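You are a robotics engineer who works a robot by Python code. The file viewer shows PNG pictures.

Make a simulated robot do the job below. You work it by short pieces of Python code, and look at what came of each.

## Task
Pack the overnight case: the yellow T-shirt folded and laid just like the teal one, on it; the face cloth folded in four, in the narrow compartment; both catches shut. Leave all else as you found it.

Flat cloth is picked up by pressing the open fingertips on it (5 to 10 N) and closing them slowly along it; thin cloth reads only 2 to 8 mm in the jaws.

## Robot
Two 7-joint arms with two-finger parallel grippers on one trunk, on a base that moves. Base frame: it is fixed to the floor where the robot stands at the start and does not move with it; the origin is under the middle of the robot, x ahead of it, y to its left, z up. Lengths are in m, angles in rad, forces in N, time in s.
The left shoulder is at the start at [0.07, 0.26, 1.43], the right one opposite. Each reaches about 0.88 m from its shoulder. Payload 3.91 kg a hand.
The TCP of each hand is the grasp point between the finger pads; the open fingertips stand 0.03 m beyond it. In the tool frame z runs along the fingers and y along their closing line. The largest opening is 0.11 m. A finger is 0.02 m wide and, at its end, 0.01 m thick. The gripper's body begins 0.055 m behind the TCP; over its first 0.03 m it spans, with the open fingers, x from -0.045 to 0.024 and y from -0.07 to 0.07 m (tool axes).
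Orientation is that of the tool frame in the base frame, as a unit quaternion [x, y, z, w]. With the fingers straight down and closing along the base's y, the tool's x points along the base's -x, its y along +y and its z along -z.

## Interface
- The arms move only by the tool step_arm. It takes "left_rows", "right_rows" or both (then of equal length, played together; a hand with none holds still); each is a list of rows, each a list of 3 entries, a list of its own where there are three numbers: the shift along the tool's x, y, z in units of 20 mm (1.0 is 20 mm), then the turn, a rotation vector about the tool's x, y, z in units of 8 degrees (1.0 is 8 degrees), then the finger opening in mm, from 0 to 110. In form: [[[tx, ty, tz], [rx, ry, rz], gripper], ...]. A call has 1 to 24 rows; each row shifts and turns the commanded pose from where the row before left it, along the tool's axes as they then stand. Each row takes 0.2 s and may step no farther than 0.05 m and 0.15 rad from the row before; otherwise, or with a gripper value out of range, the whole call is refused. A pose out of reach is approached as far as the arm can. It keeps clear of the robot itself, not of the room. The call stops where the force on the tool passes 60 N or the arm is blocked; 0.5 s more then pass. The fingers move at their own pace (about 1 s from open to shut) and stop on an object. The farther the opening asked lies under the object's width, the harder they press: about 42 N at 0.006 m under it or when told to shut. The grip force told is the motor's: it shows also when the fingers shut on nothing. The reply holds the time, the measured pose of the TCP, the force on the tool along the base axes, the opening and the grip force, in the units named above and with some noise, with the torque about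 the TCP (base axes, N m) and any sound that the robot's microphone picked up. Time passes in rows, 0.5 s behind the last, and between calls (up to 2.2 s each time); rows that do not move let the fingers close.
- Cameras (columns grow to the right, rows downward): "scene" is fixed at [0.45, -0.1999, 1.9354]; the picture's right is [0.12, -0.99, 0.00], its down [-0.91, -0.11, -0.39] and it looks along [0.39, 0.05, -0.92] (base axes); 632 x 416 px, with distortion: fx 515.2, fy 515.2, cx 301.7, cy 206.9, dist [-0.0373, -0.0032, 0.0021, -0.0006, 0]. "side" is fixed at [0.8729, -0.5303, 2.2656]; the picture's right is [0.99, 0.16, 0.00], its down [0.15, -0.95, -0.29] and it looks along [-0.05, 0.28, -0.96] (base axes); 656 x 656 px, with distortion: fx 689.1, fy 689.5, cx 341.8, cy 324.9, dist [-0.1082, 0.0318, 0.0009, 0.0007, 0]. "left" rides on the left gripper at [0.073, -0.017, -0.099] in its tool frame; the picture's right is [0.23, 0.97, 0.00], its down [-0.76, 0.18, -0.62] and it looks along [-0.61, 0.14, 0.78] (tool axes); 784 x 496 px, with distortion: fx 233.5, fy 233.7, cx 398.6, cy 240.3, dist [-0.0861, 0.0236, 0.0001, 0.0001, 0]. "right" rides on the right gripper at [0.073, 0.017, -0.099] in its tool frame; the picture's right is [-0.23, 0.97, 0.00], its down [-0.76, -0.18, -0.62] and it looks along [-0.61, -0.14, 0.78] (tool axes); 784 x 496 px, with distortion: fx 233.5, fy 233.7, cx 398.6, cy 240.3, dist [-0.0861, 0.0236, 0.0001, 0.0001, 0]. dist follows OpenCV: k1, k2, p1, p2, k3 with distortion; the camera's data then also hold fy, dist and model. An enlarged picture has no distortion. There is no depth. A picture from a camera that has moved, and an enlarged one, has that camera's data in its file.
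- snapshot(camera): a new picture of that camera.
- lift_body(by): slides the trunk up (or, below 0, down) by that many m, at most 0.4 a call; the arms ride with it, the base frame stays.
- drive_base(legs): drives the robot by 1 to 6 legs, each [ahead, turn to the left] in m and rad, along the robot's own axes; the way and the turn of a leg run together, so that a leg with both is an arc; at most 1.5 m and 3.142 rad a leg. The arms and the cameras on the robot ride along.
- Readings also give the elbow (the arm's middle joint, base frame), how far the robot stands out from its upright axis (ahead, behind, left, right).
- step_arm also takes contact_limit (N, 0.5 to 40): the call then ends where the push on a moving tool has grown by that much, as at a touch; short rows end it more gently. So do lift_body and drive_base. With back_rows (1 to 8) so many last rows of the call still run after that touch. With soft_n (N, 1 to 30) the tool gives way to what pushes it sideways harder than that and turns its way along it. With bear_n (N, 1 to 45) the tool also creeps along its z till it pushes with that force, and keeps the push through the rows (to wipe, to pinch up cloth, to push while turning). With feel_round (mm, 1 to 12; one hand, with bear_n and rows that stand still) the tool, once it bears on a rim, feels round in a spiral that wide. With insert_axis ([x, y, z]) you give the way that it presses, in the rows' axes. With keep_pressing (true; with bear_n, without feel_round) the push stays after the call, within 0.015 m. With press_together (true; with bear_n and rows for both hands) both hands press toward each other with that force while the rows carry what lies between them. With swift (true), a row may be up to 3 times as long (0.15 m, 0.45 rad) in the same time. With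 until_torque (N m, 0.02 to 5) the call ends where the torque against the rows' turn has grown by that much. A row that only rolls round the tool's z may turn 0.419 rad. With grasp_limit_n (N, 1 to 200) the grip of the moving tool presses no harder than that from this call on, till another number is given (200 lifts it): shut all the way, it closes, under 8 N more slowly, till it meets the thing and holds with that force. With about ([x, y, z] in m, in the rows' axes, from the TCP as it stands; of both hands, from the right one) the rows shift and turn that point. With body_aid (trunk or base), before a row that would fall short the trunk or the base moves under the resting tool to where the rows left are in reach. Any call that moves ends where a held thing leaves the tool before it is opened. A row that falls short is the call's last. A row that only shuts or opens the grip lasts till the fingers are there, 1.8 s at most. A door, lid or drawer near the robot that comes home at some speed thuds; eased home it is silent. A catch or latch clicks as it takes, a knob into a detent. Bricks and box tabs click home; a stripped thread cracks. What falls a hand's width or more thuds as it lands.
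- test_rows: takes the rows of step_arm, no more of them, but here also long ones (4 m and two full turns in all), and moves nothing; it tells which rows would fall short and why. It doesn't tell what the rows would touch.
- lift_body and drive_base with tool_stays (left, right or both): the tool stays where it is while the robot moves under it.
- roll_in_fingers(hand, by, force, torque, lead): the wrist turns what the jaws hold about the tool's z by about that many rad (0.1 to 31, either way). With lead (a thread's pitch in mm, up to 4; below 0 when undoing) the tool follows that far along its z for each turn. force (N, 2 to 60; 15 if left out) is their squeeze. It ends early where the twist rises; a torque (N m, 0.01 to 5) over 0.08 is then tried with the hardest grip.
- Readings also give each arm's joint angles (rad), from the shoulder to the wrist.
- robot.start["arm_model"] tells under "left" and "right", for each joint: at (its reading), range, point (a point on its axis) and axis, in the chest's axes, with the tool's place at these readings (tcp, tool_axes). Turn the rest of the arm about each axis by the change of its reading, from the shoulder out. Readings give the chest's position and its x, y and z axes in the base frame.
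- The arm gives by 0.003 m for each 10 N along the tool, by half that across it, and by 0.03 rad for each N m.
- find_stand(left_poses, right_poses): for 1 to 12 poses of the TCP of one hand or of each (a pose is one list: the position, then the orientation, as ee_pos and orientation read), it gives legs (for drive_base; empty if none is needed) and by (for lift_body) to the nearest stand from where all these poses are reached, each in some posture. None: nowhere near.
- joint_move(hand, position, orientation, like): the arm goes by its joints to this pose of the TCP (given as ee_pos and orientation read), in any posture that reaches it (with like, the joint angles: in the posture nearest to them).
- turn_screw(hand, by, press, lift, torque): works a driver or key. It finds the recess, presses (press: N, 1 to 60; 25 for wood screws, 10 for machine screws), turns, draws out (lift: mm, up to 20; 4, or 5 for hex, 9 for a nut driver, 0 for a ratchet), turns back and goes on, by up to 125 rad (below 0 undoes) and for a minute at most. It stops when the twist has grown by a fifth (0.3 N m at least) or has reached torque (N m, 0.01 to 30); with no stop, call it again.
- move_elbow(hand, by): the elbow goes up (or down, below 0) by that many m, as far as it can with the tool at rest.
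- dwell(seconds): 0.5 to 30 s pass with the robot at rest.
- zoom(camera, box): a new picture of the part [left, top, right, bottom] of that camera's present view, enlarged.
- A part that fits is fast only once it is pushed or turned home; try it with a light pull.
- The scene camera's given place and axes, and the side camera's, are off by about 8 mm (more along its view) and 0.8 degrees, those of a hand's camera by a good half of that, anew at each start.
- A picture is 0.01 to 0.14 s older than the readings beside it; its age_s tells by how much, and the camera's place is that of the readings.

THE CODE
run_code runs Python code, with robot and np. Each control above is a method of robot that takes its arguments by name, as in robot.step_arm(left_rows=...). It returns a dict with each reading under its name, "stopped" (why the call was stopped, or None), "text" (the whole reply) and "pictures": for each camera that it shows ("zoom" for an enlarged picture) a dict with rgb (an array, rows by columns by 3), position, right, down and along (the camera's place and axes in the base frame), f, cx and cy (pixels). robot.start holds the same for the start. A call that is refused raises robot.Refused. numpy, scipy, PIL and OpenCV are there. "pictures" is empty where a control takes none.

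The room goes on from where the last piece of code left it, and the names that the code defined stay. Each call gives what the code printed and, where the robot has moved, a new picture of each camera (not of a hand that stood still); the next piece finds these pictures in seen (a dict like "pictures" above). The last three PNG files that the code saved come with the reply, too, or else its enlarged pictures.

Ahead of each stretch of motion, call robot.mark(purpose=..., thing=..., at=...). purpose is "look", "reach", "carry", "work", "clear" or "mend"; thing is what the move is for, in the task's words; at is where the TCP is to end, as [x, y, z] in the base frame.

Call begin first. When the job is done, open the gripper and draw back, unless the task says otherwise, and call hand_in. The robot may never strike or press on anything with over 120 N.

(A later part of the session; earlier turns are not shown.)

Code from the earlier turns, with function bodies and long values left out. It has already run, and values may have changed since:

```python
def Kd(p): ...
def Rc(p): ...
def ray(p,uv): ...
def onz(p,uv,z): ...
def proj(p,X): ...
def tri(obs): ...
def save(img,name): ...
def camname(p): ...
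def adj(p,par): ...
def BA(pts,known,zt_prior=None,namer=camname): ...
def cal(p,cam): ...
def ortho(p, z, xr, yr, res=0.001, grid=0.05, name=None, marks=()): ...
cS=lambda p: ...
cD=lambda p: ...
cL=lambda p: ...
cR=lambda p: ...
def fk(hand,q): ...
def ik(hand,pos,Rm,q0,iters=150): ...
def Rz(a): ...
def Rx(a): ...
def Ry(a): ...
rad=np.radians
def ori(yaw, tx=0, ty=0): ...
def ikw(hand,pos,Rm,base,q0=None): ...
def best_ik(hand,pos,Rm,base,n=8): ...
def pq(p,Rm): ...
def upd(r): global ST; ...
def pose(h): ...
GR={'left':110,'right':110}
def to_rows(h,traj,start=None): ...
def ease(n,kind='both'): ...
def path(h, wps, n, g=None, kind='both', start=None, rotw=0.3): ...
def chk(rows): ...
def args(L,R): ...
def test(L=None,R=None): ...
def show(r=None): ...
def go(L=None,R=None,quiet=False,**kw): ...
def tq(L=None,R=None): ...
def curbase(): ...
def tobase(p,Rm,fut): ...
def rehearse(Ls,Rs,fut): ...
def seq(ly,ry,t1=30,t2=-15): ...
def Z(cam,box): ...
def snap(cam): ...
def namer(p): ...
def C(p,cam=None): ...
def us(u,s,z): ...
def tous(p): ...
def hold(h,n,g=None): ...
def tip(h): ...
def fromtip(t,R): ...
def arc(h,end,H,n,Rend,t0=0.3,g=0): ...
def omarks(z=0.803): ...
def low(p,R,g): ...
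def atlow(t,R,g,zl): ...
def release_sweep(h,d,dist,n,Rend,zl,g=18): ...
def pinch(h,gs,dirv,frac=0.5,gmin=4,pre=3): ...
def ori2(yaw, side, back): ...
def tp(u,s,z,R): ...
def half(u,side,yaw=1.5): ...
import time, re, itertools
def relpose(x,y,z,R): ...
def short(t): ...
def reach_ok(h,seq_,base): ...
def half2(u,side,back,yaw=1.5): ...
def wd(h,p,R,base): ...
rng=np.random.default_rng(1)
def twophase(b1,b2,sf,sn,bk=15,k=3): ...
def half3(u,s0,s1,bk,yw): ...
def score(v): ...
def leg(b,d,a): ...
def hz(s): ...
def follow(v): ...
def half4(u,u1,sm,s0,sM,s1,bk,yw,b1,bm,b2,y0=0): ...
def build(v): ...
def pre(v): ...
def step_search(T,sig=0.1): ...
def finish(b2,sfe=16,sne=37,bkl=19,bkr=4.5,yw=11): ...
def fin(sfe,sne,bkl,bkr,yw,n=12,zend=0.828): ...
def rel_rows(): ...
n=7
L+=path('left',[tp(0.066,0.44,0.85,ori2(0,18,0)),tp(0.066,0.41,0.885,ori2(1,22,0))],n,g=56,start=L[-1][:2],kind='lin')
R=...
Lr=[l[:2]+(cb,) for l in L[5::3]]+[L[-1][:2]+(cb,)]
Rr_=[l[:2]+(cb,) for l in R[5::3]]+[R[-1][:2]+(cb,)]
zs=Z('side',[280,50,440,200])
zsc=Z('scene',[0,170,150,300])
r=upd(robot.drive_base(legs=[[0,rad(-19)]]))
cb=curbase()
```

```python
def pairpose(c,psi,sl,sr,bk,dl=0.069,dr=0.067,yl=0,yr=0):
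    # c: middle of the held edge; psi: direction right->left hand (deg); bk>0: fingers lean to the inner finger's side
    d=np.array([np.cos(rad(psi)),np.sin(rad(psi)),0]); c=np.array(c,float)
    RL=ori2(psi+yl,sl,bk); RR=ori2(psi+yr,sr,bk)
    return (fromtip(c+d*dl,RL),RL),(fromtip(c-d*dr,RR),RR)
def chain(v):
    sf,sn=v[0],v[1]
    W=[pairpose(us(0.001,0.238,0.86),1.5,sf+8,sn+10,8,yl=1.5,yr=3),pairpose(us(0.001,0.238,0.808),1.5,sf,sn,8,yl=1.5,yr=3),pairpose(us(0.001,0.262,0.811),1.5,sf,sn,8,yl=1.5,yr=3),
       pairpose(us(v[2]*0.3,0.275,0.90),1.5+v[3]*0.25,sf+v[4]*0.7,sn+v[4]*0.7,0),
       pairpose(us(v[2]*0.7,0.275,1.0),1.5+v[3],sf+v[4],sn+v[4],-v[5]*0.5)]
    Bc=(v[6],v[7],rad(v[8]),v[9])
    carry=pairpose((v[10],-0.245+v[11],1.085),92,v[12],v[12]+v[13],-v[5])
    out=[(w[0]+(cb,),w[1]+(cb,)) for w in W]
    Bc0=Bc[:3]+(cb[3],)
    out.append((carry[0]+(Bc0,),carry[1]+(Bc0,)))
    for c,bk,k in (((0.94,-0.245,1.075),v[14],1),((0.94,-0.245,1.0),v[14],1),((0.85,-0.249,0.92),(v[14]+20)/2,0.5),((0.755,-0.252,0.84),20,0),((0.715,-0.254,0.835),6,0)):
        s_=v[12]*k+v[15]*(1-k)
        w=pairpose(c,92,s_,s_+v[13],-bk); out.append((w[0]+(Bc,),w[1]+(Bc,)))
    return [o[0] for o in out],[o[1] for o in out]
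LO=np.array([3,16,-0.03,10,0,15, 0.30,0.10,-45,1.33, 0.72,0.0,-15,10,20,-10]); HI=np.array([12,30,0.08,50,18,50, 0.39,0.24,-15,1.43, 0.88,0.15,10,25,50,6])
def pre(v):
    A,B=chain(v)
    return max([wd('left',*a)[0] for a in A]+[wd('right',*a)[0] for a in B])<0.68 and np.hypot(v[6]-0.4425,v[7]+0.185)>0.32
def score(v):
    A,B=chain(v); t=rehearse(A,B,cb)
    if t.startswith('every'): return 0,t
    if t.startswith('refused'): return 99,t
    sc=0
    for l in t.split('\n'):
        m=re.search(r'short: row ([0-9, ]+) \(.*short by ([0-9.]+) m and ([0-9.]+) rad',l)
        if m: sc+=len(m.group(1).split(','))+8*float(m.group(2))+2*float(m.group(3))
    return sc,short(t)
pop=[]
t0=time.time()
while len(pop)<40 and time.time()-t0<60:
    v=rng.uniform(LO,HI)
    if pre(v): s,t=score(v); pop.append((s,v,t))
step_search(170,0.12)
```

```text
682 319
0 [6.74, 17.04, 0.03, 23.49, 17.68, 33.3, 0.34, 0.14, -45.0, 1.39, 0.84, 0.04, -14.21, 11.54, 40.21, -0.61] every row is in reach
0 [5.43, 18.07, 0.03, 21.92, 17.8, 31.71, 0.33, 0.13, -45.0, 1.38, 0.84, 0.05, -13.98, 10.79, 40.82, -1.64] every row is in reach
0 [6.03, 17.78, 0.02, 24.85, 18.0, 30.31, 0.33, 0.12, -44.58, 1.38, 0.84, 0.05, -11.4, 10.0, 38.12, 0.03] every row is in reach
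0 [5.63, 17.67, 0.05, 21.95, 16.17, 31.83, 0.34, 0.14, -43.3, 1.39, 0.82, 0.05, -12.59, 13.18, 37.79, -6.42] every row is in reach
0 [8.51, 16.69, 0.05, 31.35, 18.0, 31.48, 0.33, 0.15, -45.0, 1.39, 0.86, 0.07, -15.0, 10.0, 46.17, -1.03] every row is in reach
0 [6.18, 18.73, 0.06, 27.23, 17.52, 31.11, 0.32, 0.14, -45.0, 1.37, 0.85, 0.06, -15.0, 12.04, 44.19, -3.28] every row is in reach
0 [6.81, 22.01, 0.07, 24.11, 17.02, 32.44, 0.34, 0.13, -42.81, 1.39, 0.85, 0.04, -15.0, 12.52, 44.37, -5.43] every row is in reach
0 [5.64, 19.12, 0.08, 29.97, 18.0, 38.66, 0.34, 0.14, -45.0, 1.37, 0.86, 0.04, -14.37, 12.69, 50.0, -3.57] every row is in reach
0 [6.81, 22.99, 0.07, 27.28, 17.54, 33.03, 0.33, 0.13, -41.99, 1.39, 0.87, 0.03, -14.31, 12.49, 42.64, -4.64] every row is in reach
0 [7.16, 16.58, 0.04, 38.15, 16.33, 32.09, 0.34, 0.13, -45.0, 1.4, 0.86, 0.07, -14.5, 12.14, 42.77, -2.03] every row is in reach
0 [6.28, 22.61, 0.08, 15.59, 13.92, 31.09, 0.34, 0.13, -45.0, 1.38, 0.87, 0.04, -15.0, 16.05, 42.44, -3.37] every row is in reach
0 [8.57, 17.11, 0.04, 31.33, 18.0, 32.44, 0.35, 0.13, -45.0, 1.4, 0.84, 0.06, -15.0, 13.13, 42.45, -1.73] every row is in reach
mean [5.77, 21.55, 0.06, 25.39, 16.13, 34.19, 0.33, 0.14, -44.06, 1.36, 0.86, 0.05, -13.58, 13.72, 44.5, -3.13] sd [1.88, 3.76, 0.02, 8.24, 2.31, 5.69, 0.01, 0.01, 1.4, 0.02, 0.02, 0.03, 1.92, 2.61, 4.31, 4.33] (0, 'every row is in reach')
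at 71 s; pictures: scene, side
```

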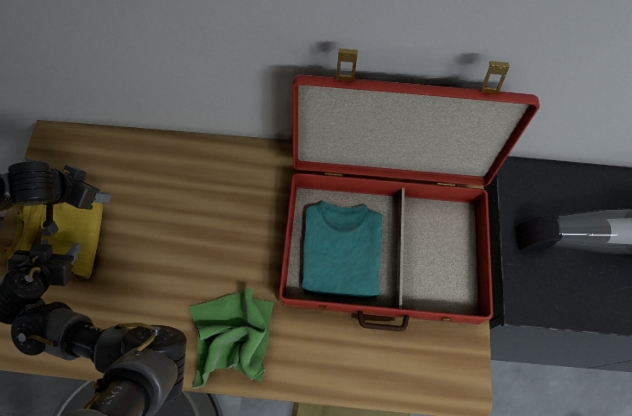

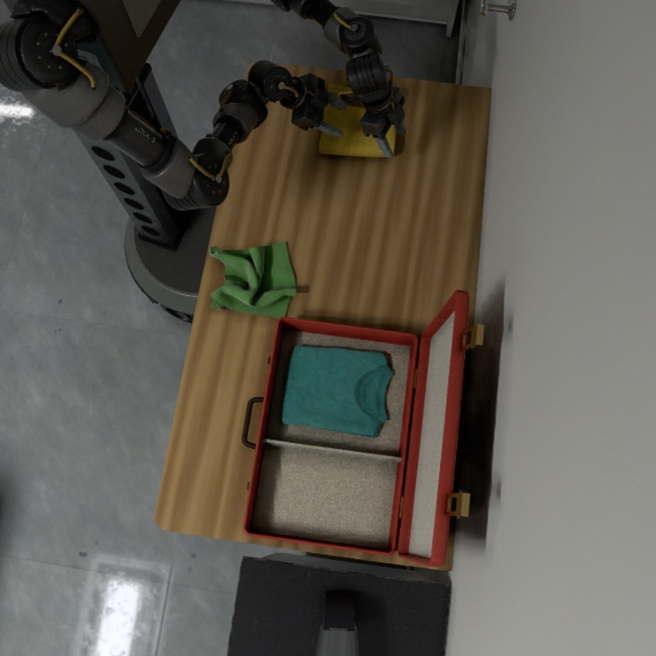

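```python
RL=ori2(3,6,8); RR=ori2(4.5,20,8)
pl=atlow(us(0.069,0.238,0.81),RL,56,0.805); pr=atlow(us(-0.066,0.238,0.81),RR,56,0.805)
n=9
L=path('left',[(pl[0]+[0,-0.003,0.045],ori2(0,12,6)),pl[:2]],n,g=56); R=path('right',[(pr[0]+[0,0.0,0.045],ori2(4.5,29,8)),pr[:2]],n,g=56)
t=tq(L,R); print(t,chk(to_rows('left',L)),chk(to_rows('right',R)))
if t.startswith('every'):
    robot.mark(purpose='reach',thing='yellow T-shirt',at=[float(x) for x in L[-1][0]])
    go(L,R,contact_limit=None) if False else go(L,R)
    b1z=Z('left',[260,110,520,290]); b2z=Z('right',[270,110,530,290])
```

```text
every row is in reach (np.float64(0.018), np.float64(0.074)) (np.float64(0.013), np.float64(0.054))
t 73.5 stopped None base [0.2979, 0.313, -0.199] chest z 1.4305
  left [0.8342, 0.3232, 0.8412] z [ 0.09  0.14 -0.99] y [-0.05  0.99  0.14] F [-0.1, 0.6, 0.9] w 0.0564 gf 0.6 elb [0.598, 0.499, 1.102] q [0.45, -0.017, -0.546, 1.044, -0.377, -1.457, 1.119]
  right [0.6925, 0.3182, 0.8422] z [ 0.33  0.15 -0.93] y [-0.07  0.99  0.14] F [-1.3, 0.1, -0.6] w 0.0564 gf 0.4 elb [0.422, 0.062, 1.0659] q [0.232, -0.023, -1.042, 1.382, -0.093, -1.173, 0.906]
  > left joints allow a turn about the tool's z of: [6.109, -2.094]
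  > right joints allow a turn about the tool's z of: [0.873, -5.934]
at 74 s; pictures: scene, right, left, side, 2321_zoom.png, 2322_zoom.png
```

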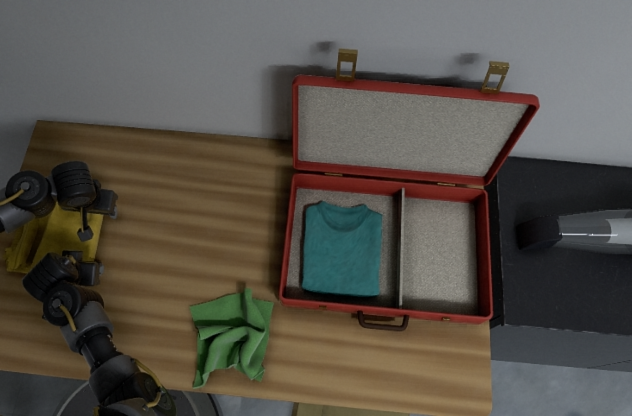

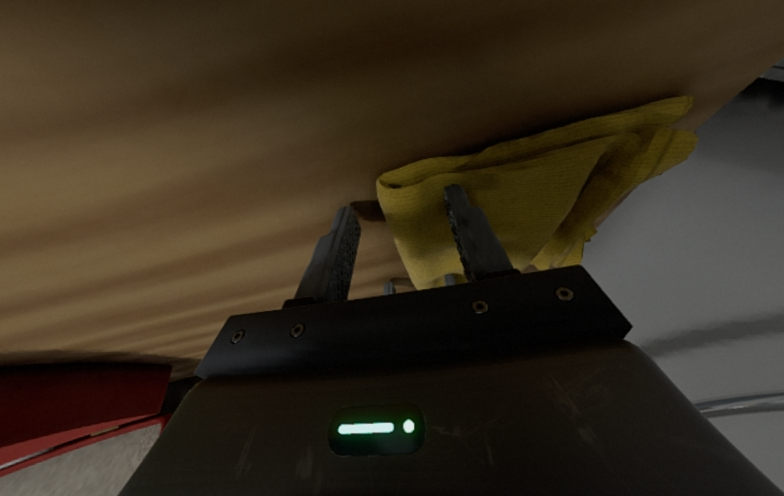

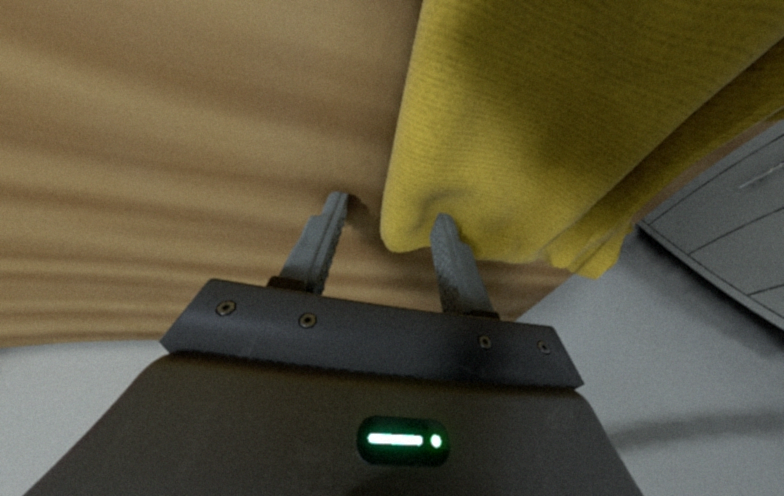

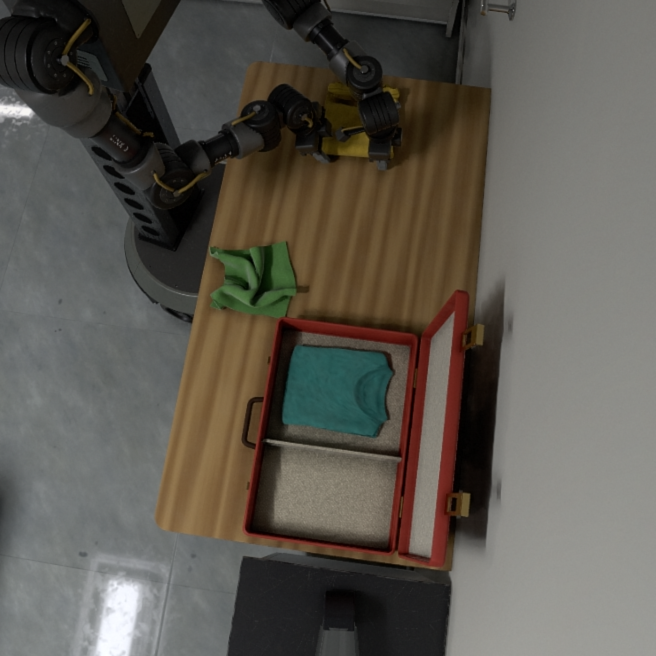

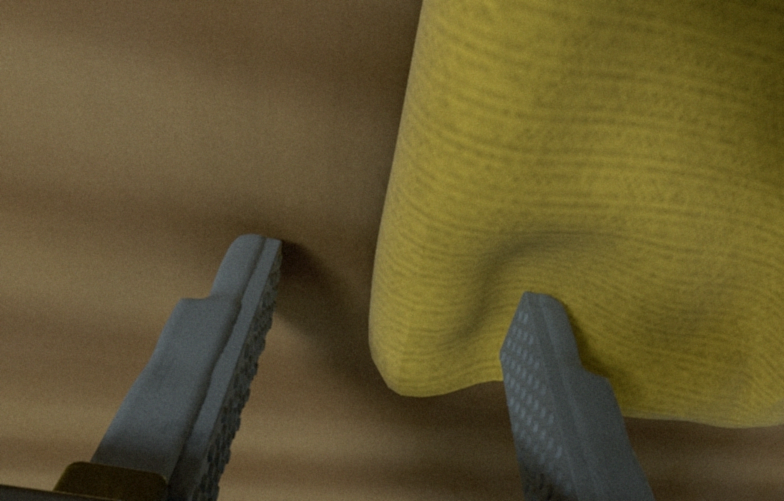

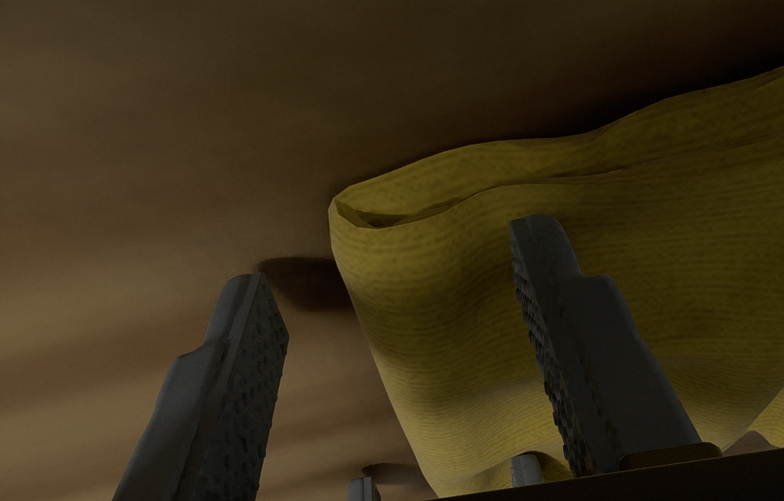

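```python
gs=[51,46,41,36,31,26,21,16,11,0,0]
robot.mark(purpose='work',thing='yellow T-shirt',at=[0.833,0.346,0.839])
def pinch_ax(h,gs,sign=1,gmin=9,pre=3,zf=0.6):
    p,R=pose(h); g0=GR[h]; d=R[:,1]*sign; d=d*np.array([1,1,zf])
    lead=list(gs)+[gs[-1]]; gg=[g0]+list(gs)
    return [(p,R,g0)]*pre+[(p+d*0.5*(g0-max(l,gmin))/1000,R,g) for l,g in zip(lead,gg)]
go(pinch_ax('left',gs),pinch_ax('right',gs),bear_n=6)
b1z=Z('left',[260,110,520,290]); b2z=Z('right',[270,110,530,290])
```

```text
t 77.0 stopped None base [0.2979, 0.313, -0.199] chest z 1.4305
  left [0.8331, 0.3464, 0.838] z [ 0.1   0.14 -0.98] y [-0.05  0.99  0.14] F [-0.4, -2.0, 5.6] w 0.0084 gf 28.2 elb [0.59, 0.516, 1.095] q [0.417, 0.023, -0.518, 1.098, -0.393, -1.454, 1.103]
  right [0.6948, 0.3441, 0.838] z [ 0.34  0.16 -0.93] y [-0.08  0.99  0.14] F [-1.3, -0.1, 6.0] w 0.0073 gf 24.2 elb [0.432, 0.082, 1.071] q [0.253, -0.079, -1.086, 1.297, -0.051, -1.141, 0.908]
  > left joints allow a turn about the tool's z of: [6.109, -2.094]
  > right joints allow a turn about the tool's z of: [0.349, -4.189]
at 77 s; pictures: scene, right, left, side, 2325_zoom.png, 2326_zoom.png
```

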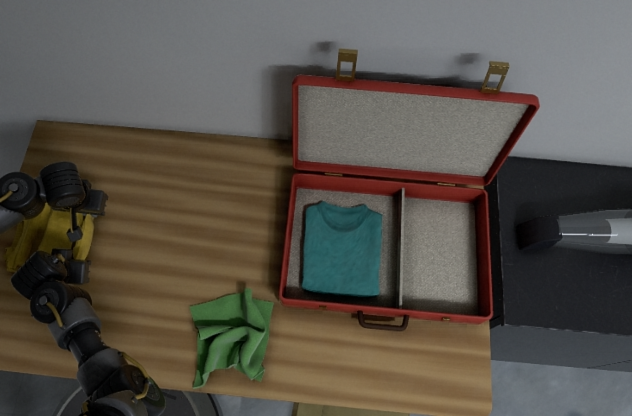

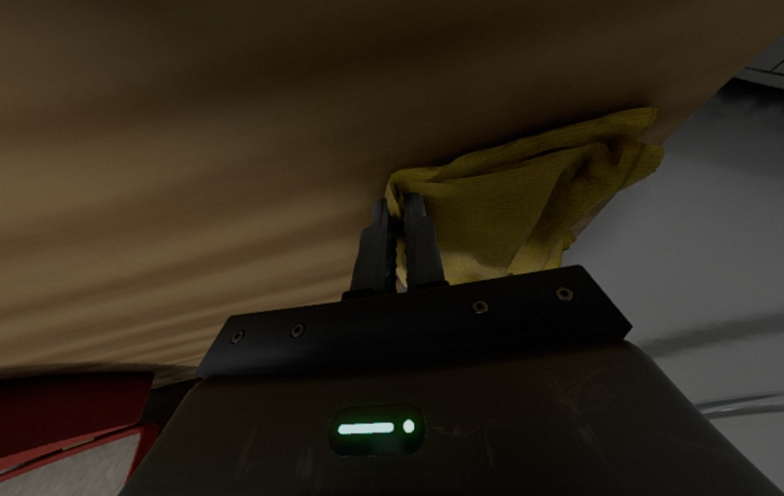

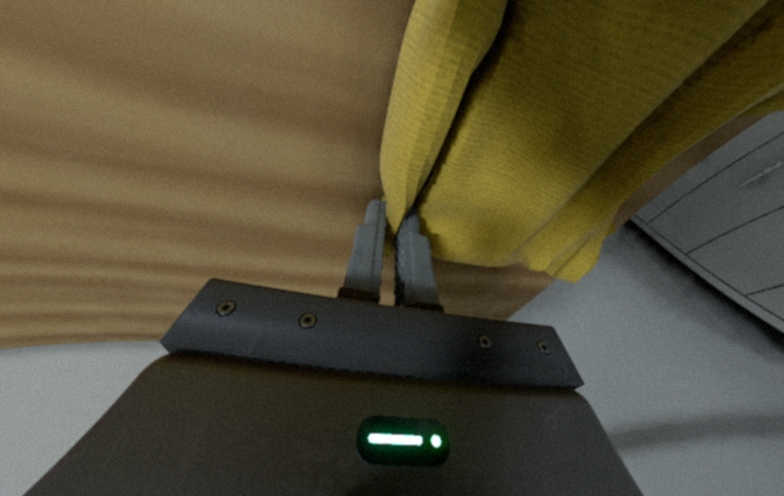

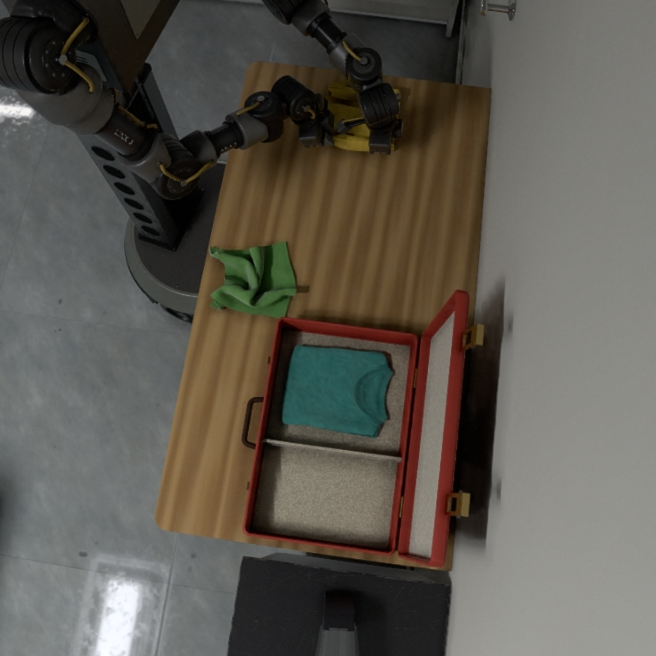

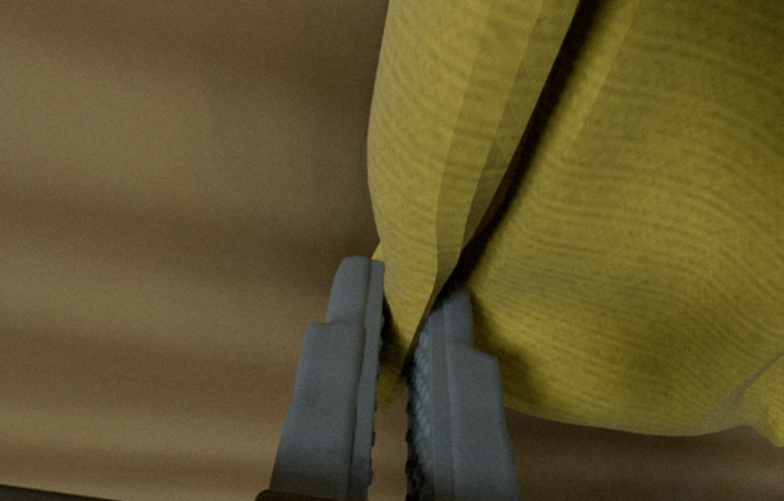

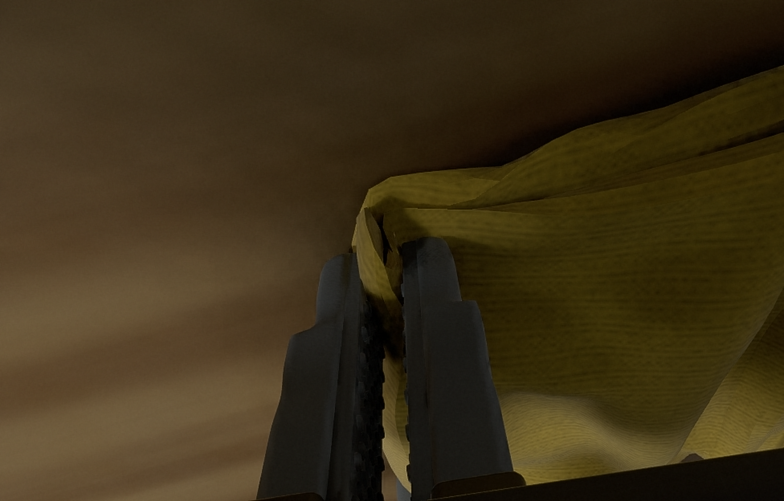

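```python
cb=curbase()
cL_,cR_=tip('left'),tip('right'); print(tous(cL_),tous(cR_),np.linalg.norm(cL_-cR_))
Bc=(0.335,0.135,rad(-44),cb[3])
def liftpaths(k=16,psi=25,side=-13.5,diff=13.5,bk=34,cx=0.86,cy=-0.195,n1=12,n2=12,du=0.05):
    W=[pairpose(us(0.002+du*0.1,0.272,0.86),1.5+psi*0.06,6+k*0.45,20+k*0.45,2,dr=0.064,yl=1.5,yr=3),
       pairpose(us(0.002+du*0.4,0.28,0.93),1.5+psi*0.4,6+k*0.85,20+k*0.85,-6,dr=0.064),
       pairpose(us(0.002+du*0.8,0.275,1.005),1.5+psi,6+k,20+k,-bk/2,dr=0.064)]
    car=pairpose((cx,cy,1.085),92,side,side+diff,-bk,dr=0.064); car=[tobase(*c,Bc) for c in car]
    L1=path('left',[w[0] for w in W],n1,g=0,kind='in'); R1=path('right',[w[1] for w in W],n1,g=0,kind='in')
    # second part: interpolate the pair's own parameters so that the spacing stays
    c0=us(0.002+du*0.8,0.275,1.005); c1=tobase((cx,cy,1.085),np.eye(3),Bc)[0]; p1=92+np.degrees(cb[2]-Bc[2])
    L2=[];R2=[]
    for t in ease(n2,'out'):
        c=c0+(c1-c0)*t; c[2]=c0[2]+(c1[2]-c0[2])*min(1,t*1.5)
        w=pairpose(c,1.5+psi+(p1-1.5-psi)*t,6+k+(side-6-k)*t,20+k+(side+diff-20-k)*t,-bk/2-bk/2*t,dr=0.064)
        L2.append(w[0]+(0,));R2.append(w[1]+(0,))
    return L1,R1,L2,R2
for kw in (dict(),dict(psi=35),dict(psi=35,k=20),dict(du=0.08,psi=35)):
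    L1,R1,L2,R2=liftpaths(n2=18,**kw)
    print(kw,short(tq(L1+L2[2::3],R1+R2[2::3])),chk(to_rows('left',L1+L2)),chk(to_rows('right',R1+R2)))
```

```text
[0.0684 0.2608] [-0.063   0.2625] 0.13140096324803177
{} OK (np.float64(0.021), np.float64(0.144)) (np.float64(0.023), np.float64(0.145))
{'psi': 35} OK (np.float64(0.022), np.float64(0.131)) (np.float64(0.023), np.float64(0.131))
{'psi': 35, 'k': 20} OK (np.float64(0.021), np.float64(0.131)) (np.float64(0.023), np.float64(0.132))
{'du': 0.08, 'psi': 35} OK (np.float64(0.022), np.float64(0.131)) (np.float64(0.022), np.float64(0.131))
at 77 s; pictures: scene, side
```

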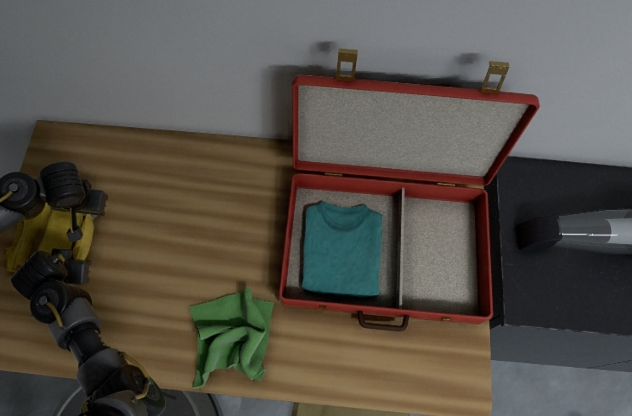

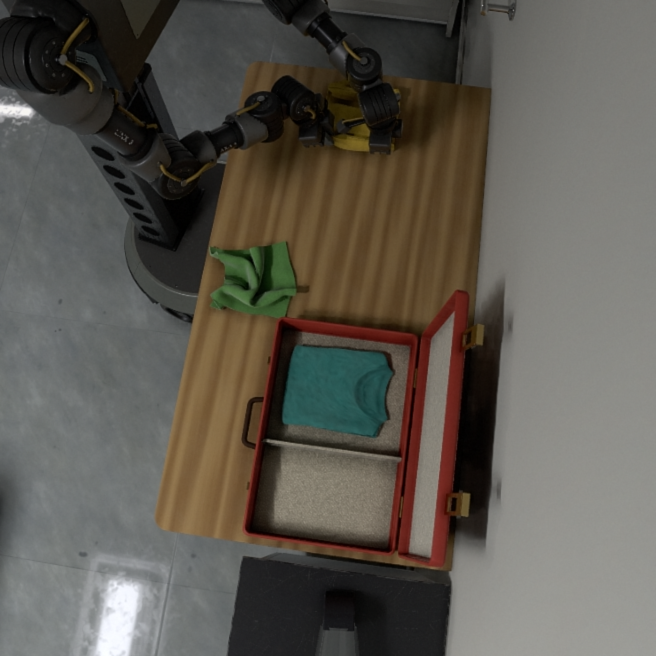

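```python
for k in (8,12,16):
    L1,R1,L2,R2=liftpaths(n2=18,k=k,psi=25,du=0.06); t=short(tq(L1+L2[2::3],R1+R2[2::3])); print(k,t)
    if t=='OK': break
robot.mark(purpose='carry',thing='yellow T-shirt',at=[float(x) for x in L1[-1][0]])
go(L1,R1)
zsc=Z('scene',[0,130,200,300]); zs=Z('side',[270,20,470,200])
```

```text
8 OK
t 80.7 stopped None base [0.2979, 0.313, -0.199] chest z 1.4304
  left [0.8707, 0.4007, 1.0297] z [ 0.34 -0.14 -0.93] y [-0.43  0.86 -0.29] F [-0.7, -0.2, -0.1] w 0.0078 gf 25.5 elb [0.533, 0.48, 1.077] q [0.269, -0.148, 0.077, 1.84, -0.38, -1.747, 0.998]
  right [0.7448, 0.3367, 1.0269] z [ 0.53 -0.02 -0.85] y [-0.43  0.86 -0.29] F [-1.0, 0.2, -1.9] w 0.007 gf 21.8 elb [0.522, 0.065, 1.113] q [0.536, -0.075, -1.237, 1.702, -0.094, -1.691, 0.618]
  > left joints allow a turn about the tool's z of: [0.0, -2.793]
  > right joints allow a turn about the tool's z of: [1.222, -1.92]
at 81 s; pictures: scene, right, left, side, 2335_zoom.png, 2336_zoom.png
```

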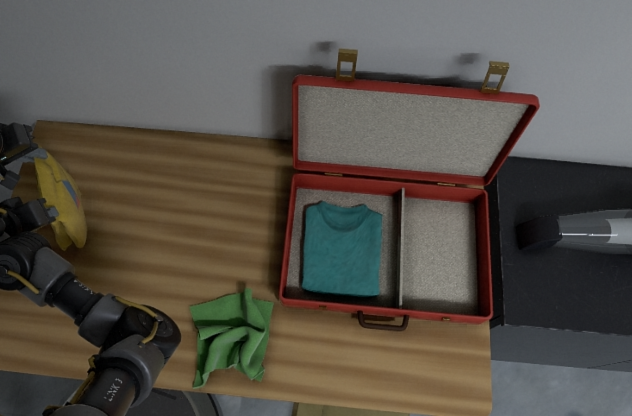

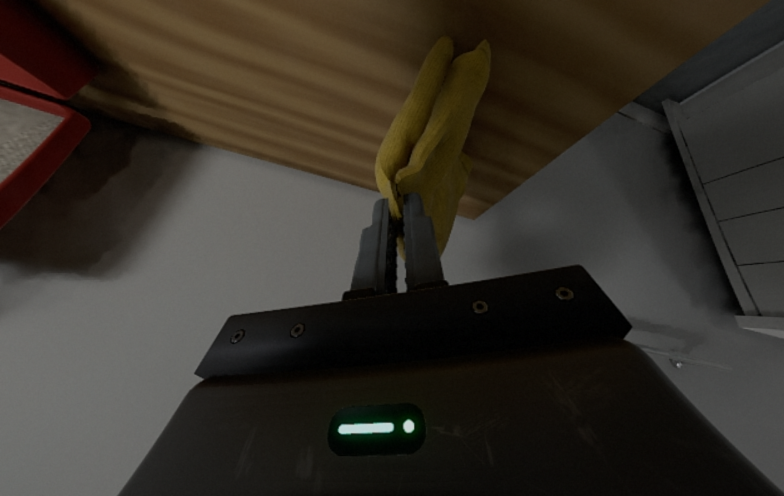

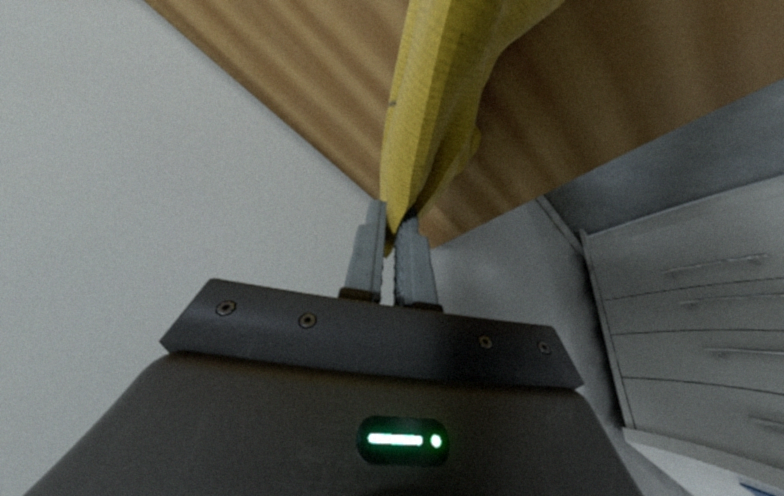

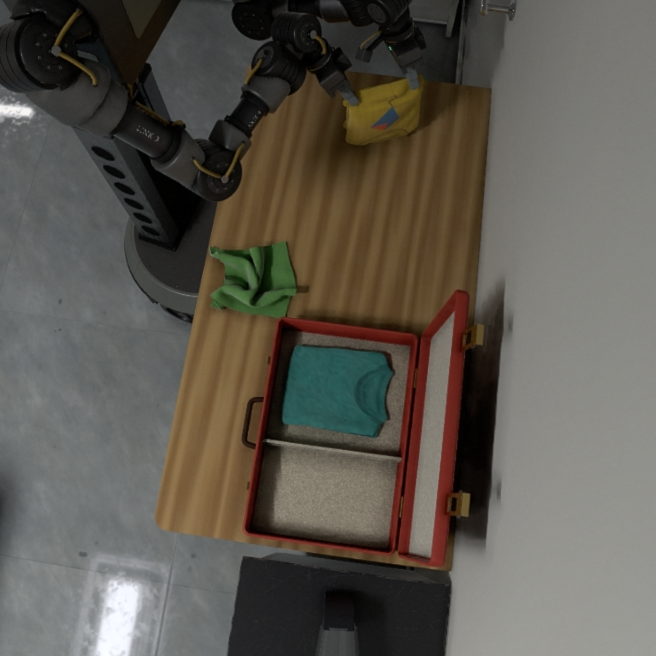

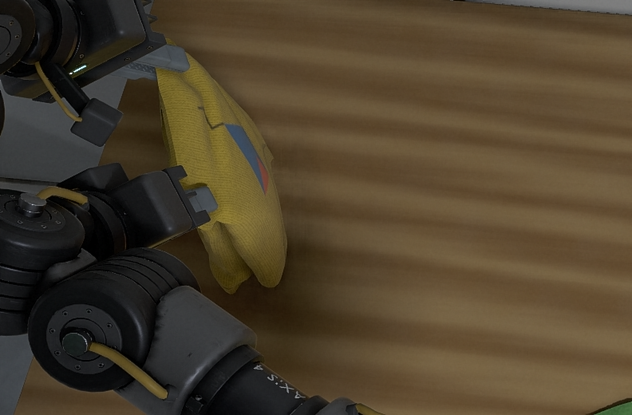

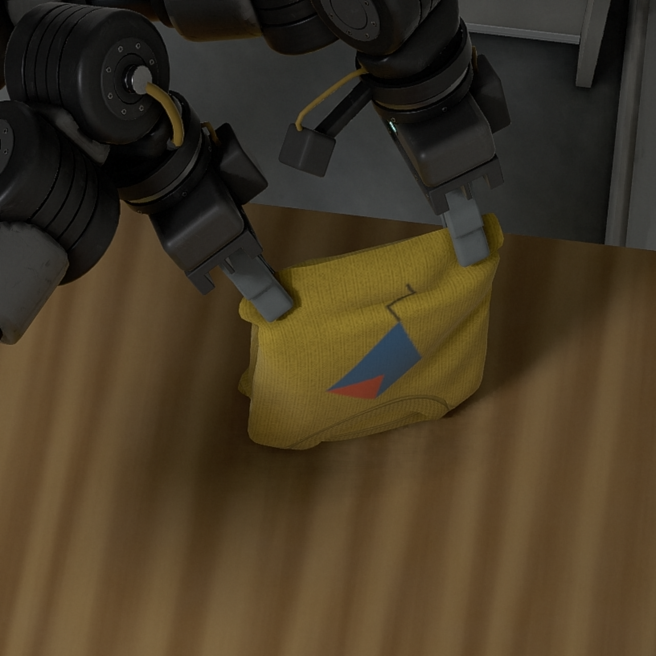

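```python
cb=curbase()
c_now=(tip('left')*0.064+tip('right')*0.069)/0.133
def rotpath(v,n):
    Bc=(v[0],v[1],rad(v[2]),cb[3])
    c1=tobase((v[4],v[5],1.085),np.eye(3),Bc)[0]; p1=92+np.degrees(cb[2]-Bc[2]); out=[]
    for t in ease(n):
        c=c_now+(c1-c_now)*t; c[2]=c_now[2]+(c1[2]-c_now[2])*min(1,t*1.5)
        out.append(pairpose(c,26.5+(p1-26.5)*t,14+(v[6]-14)*t,28+(v[6]+v[7]-28)*t,-17+(17-v[8])*t,dr=0.064))
    return out
def chain(v):
    Bc0=(v[0],v[1],rad(v[2]),cb[3]); Bc=Bc0[:3]+(v[3],)
    out=[(w[0]+(cb,),w[1]+(cb,)) for w in rotpath(v,6)]
    for c,bk,k,b in (((0.94,-0.245,1.075),v[9],1,Bc0),((0.94,-0.245,1.075-(cb[3]-v[3])),v[9],1,Bc),((0.925,-0.246,0.99),v[9],0.9,Bc),((0.85,-0.249,0.92),(v[9]+20)/2,0.5,Bc),((0.755,-0.252,0.845),20,0,Bc),((0.715,-0.254,0.838),6,0,Bc)):
        s_=v[10]*k+v[11]*(1-k)
        w=pairpose(c,92,s_,s_+v[7],-bk,dr=0.064); out.append((w[0]+(b,),w[1]+(b,)))
    return [o[0] for o in out],[o[1] for o in out]
LO=np.array([0.29,0.09,-52,1.36, 0.76,-0.26,-15,12,25, 25,-15,-6]); HI=np.array([0.37,0.2,-25,1.43, 0.9,-0.15,8,16,55, 55,8,7])
def pre(v):
    A,B=chain(v)
    return max([wd('left',*a)[0] for a in A]+[wd('right',*a)[0] for a in B])<0.682 and np.hypot(v[0]-0.4425,v[1]+0.185)>0.315
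_score=score
def score2(v):
    s,t=_score(v); return s+0.01*abs(v[10]-6)+0.02*abs(v[11]-6)+0.005*abs(v[6]-6),t
pop=[]
v=np.array([0.335,0.135,-44,1.37,0.86,-0.195,-13.5,13.5,34,44,-13.5,-3.]); s,t=score2(v); pop.append((s,v,t)); print(s,t)
t0=time.time()
while time.time()-t0<150:
    pop.sort(key=lambda a:a[0])
    v=np.clip(pop[rng.integers(0,min(8,len(pop)))][1]+rng.normal(0,0.13,len(LO))*(HI-LO),LO,HI)
    if pre(v): s,t=score2(v); pop.append((s,v,t))
pop.sort(key=lambda a:a[0]); print(len(pop))
for s,v,t in pop[:12]: print(round(s,2),v.round(3).tolist(),t)
G=np.array([p[1] for p in pop[:25]]); print(G.mean(0).round(3).tolist(),score2(G.mean(0)))
```

```text
9.668500000000002 l:9, 10 meet the other arm | r:4, 5, 6, 7, 8, 9 meet the robot's body
453
0.04 [0.314, 0.108, -40.032, 1.382, 0.9, -0.183, 1.715, 13.914, 42.42, 54.731, 5.562, 6.531] every row is in reach
0.04 [0.308, 0.109, -40.725, 1.371, 0.9, -0.191, 0.89, 13.198, 43.026, 52.311, 5.207, 6.553] every row is in reach
0.07 [0.311, 0.103, -38.826, 1.36, 0.9, -0.187, 1.517, 13.241, 49.757, 48.376, 3.039, 7.0] every row is in reach
0.07 [0.305, 0.103, -37.92, 1.377, 0.888, -0.2, 0.856, 13.254, 42.966, 53.982, 8.0, 4.612] every row is in reach
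0.08 [0.305, 0.117, -40.013, 1.366, 0.892, -0.206, -1.736, 13.309, 41.746, 49.865, 3.012, 5.47] every row is in reach
0.08 [0.3, 0.102, -36.593, 1.36, 0.9, -0.169, 1.913, 12.477, 53.344, 46.351, 1.947, 7.0] every row is in reach
0.09 [0.299, 0.115, -39.856, 1.36, 0.882, -0.218, 3.828, 12.916, 46.731, 47.285, -0.57, 6.857] every row is in reach
0.1 [0.314, 0.127, -43.411, 1.392, 0.9, -0.229, 3.302, 13.147, 50.901, 55.0, -1.933, 6.593] every row is in reach
0.11 [0.313, 0.129, -43.817, 1.38, 0.9, -0.214, 1.948, 13.478, 47.81, 52.396, -2.714, 5.832] every row is in reach
0.11 [0.325, 0.128, -43.167, 1.371, 0.893, -0.241, 3.743, 12.0, 40.769, 54.036, -3.93, 5.793] every row is in reach
0.12 [0.318, 0.125, -40.117, 1.36, 0.883, -0.212, 0.227, 13.102, 43.409, 46.528, -2.862, 5.739] every row is in reach
0.12 [0.309, 0.115, -40.301, 1.379, 0.9, -0.236, 6.542, 12.0, 38.831, 55.0, -4.232, 5.069] every row is in reach
[0.308, 0.115, -41.351, 1.372, 0.893, -0.209, 1.557, 12.85, 45.374, 51.292, -1.362, 5.629] (np.float64(0.1032528310850091), 'every row is in reach')
at 81 s; pictures: scene, side
```

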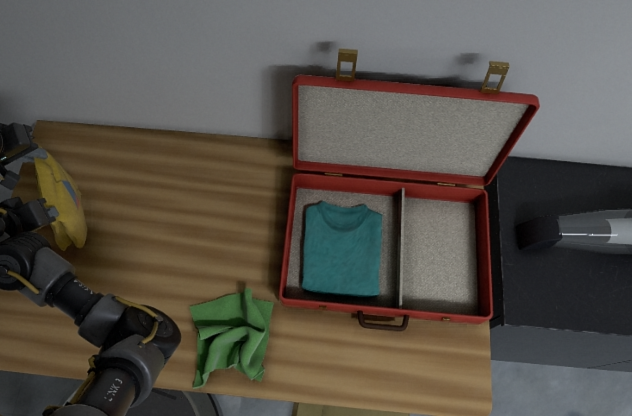

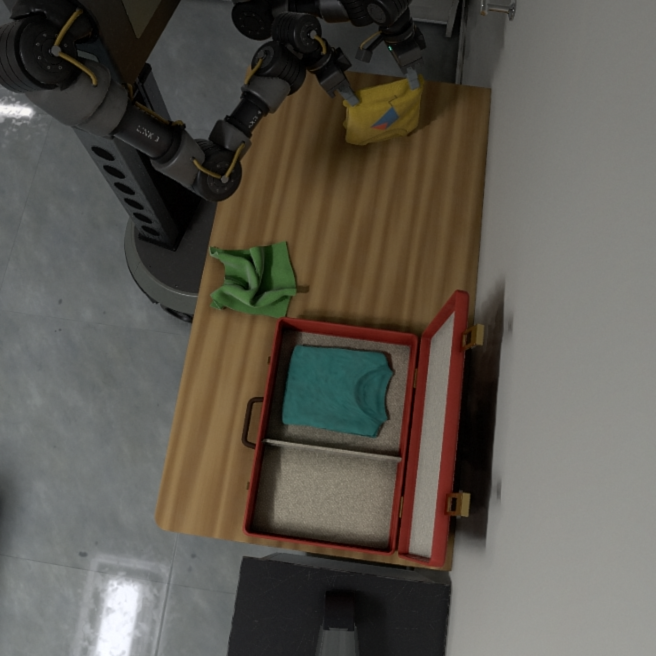

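```python
Vc=G.mean(0)
W=rotpath(Vc,18); L=[w[0]+(0,) for w in W]; R=[w[1]+(0,) for w in W]
t=tq(L,R); print(t,chk(to_rows('left',L)),chk(to_rows('right',R)),L[-1][0],R[-1][0])
if t.startswith('every'):
    robot.mark(purpose='carry',thing='yellow T-shirt',at=[0.87,-0.14,1.11])
    go(L,R)
    cb=curbase(); dx,dy=Vc[0]-cb[0],Vc[1]-cb[1]; a=np.arctan2(dy,dx)
    zs=Z('side',[300,0,560,220])
    print(np.degrees(a),np.hypot(dx,dy))
```

```text
every row is in reach (np.float64(0.009), np.float64(0.114)) (np.float64(0.02), np.float64(0.113)) [0.9129 0.3706 1.1061] [0.9873 0.2524 1.1054]
t 85.8 stopped None base [0.2979, 0.313, -0.199] chest z 1.4299
  left [0.9135, 0.3707, 1.1066] z [ 0.59  0.4  -0.7 ] y [-0.6  -0.37 -0.71] F [-0.5, -0.1, -0.3] w 0.0074 gf 23.1 elb [0.715, 0.588, 1.196] q [0.857, 0.309, -1.215, 1.693, 0.278, -2.002, 3.009]
  right [0.9857, 0.2523, 1.1064] z [ 0.45  0.58 -0.68] y [-0.59 -0.37 -0.71] F [-2.4, -0.1, -1.4] w 0.0066 gf 21.0 elb [0.64, 0.029, 1.235] q [0.955, -0.082, -0.489, 0.86, -1.011, -0.604, -0.855]
  > left joints allow a turn about the tool's z of: [2.793, 0.0]
  > right joints allow a turn about the tool's z of: [1.745, -3.665]
-87.02757273080867 0.1981327285412555
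at 86 s; pictures: scene, right, left, side, 2795_zoom.png
```

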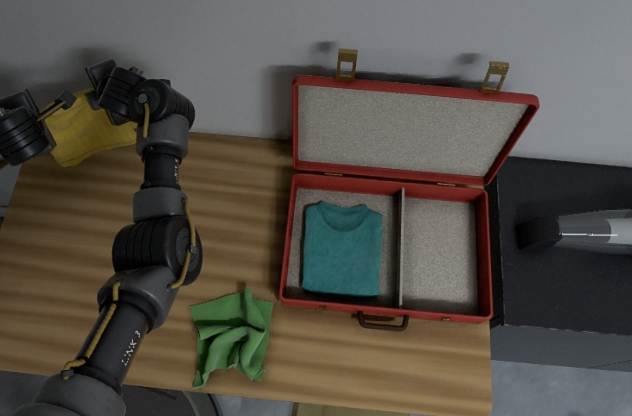

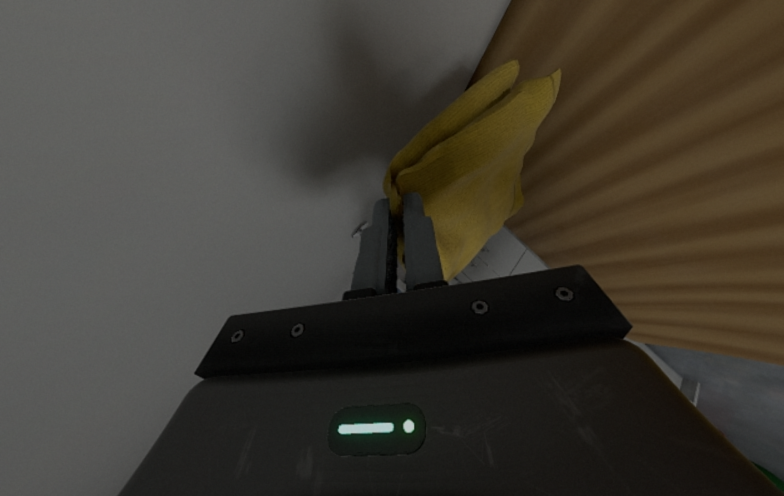

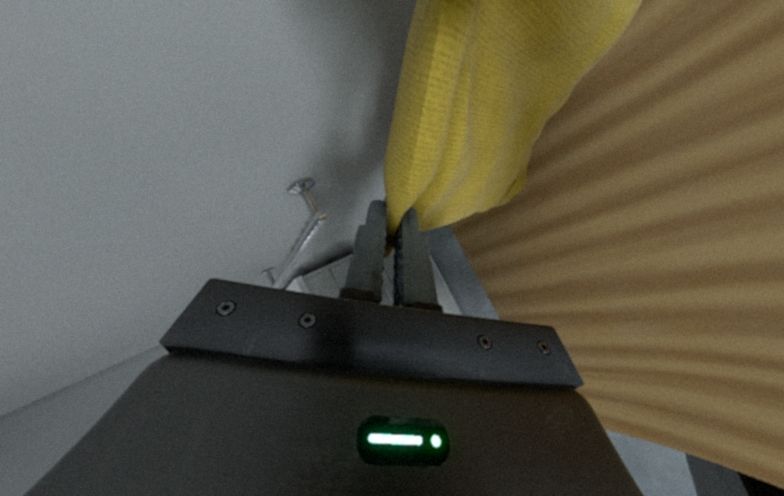

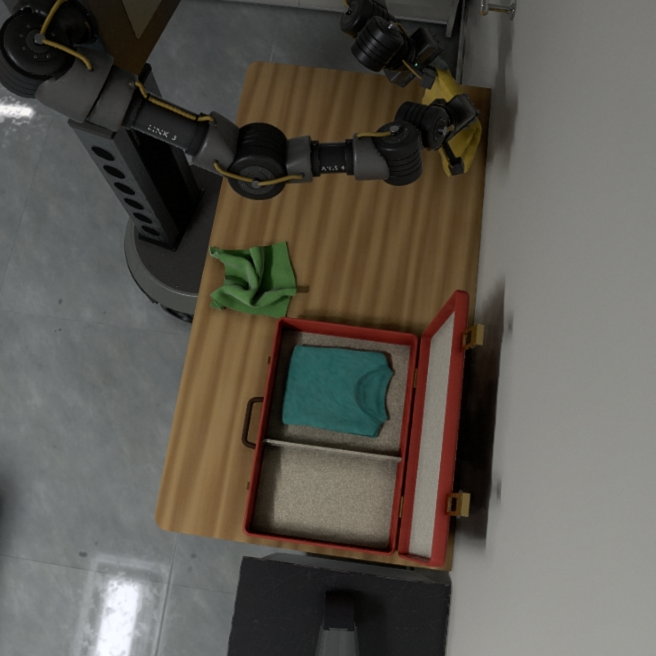

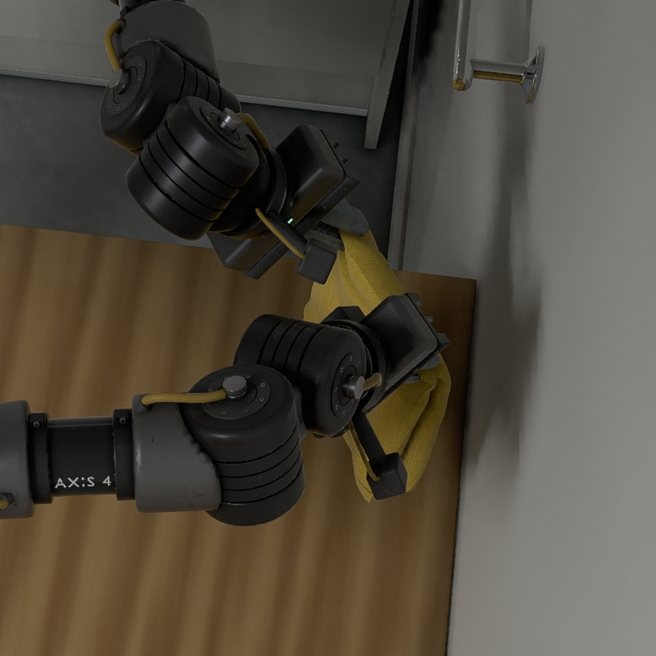

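```python
def layseq(Bxyh,cz,top_bk,side_top,x0=0.915,diff=13,endbk=20,side_end=5):
    Bc0=tuple(Bxyh)+(cb[3],); Bc=tuple(Bxyh)+(cz,); out=[]
    for c,bk,k,b in (((x0,-0.245,1.085),top_bk,1,Bc0),((x0,-0.245,1.085-(cb[3]-cz)),top_bk,1,Bc),((x0-0.01,-0.246,0.99),top_bk,0.9,Bc),((0.845,-0.249,0.92),(top_bk+endbk)/2,0.5,Bc),((0.80,-0.251,0.875),(top_bk+3*endbk)/4,0.25,Bc),((0.755,-0.252,0.845),endbk,0,Bc),((0.715,-0.254,0.838),6,0,Bc)):
        s_=side_top*k+side_end*(1-k)
        w=pairpose(c,92,s_,s_+diff,-bk,dr=0.064); out.append((w[0]+(b,),w[1]+(b,)))
    return [o[0] for o in out],[o[1] for o in out]
for B in ((0.308,0.115,rad(-41.3)),(0.308,0.115,rad(-38)),(0.308,0.115,rad(-44)),(0.32,0.125,rad(-41)),(0.30,0.105,rad(-41))):
    print(np.round(B,3),[short(rehearse(*layseq(B,cz,bk,st),cb)) for cz,bk,st in ((1.37,45,0),(1.37,35,2),(1.39,45,0))])
```

```text
[ 0.308  0.115 -0.721] ['OK', 'OK', 'OK']
[ 0.308  0.115 -0.663] ["l:7 meet the robot's body", "l:7 meet the robot's body", "l:7 meet the robot's body"]
[ 0.308  0.115 -0.768] ['OK', 'OK', 'OK']
[ 0.32   0.125 -0.716] ['OK', 'OK', "l:7 meet the robot's body"]
[ 0.3    0.105 -0.716] ['OK', 'OK', 'OK']
at 86 s; pictures: scene, side
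```

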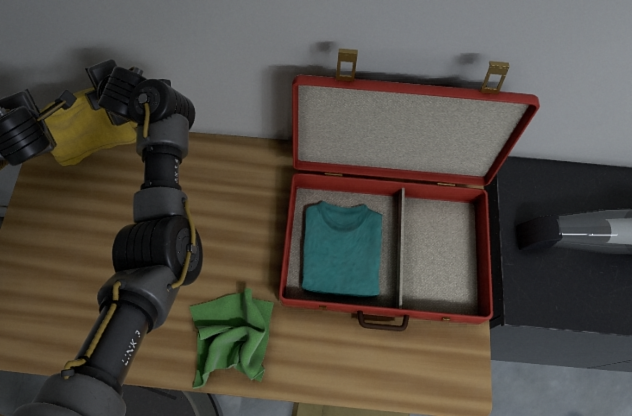

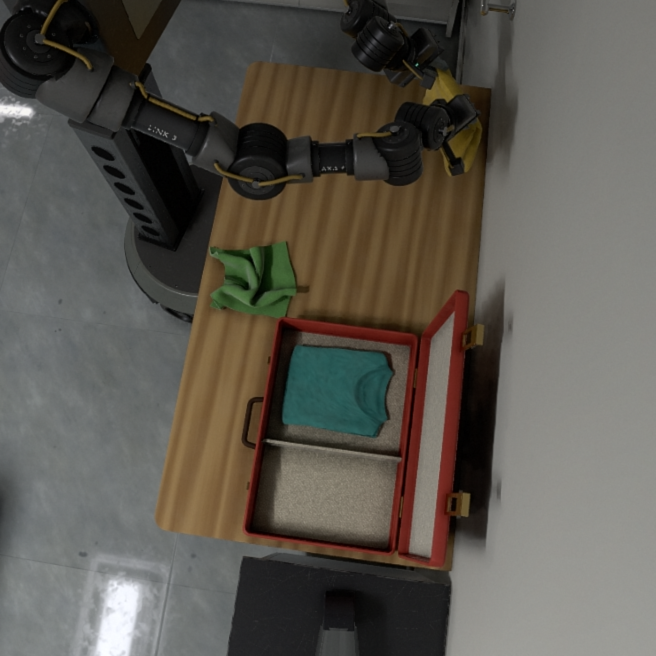

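```python
cb=curbase(); dx,dy=0.305-cb[0],0.113-cb[1]; a=np.arctan2(dy,dx)
robot.mark(purpose='carry',thing='yellow T-shirt',at=[0.86,-0.16,1.11])
r=upd(robot.drive_base(legs=[[0,a-cb[2]],[np.hypot(dx,dy),0],[0,rad(-43)-a]])); show(r)
cb=curbase(); print(tip('left'),tip('right'))
zs=Z('side',[260,290,500,480]); zsc=Z('scene',[240,100,460,330])
```

```text
t 93.5 stopped None base [0.3078, 0.1168, -0.738] chest z 1.4299
  left [0.8621, -0.1533, 1.1063] z [ 0.71  0.04 -0.7 ] y [-0.7  -0.01 -0.71] F [-0.1, -0.1, -0.4] w 0.0071 gf 22.0 elb [0.804, 0.136, 1.196] q [0.857, 0.309, -1.218, 1.695, 0.278, -2.0, 3.014]
  right [0.8638, -0.2924, 1.1061] z [ 0.69  0.26 -0.68] y [-0.7  -0.01 -0.71] F [-2.1, 0.8, -1.4] w 0.0065 gf 20.6 elb [0.453, -0.305, 1.236] q [0.958, -0.082, -0.49, 0.857, -1.011, -0.604, -0.85]
[ 0.8834 -0.1521  1.0852] [ 0.8844 -0.2846  1.0857]
at 94 s; pictures: scene, right, left, side, 2814_zoom.png, 2815_zoom.png
```

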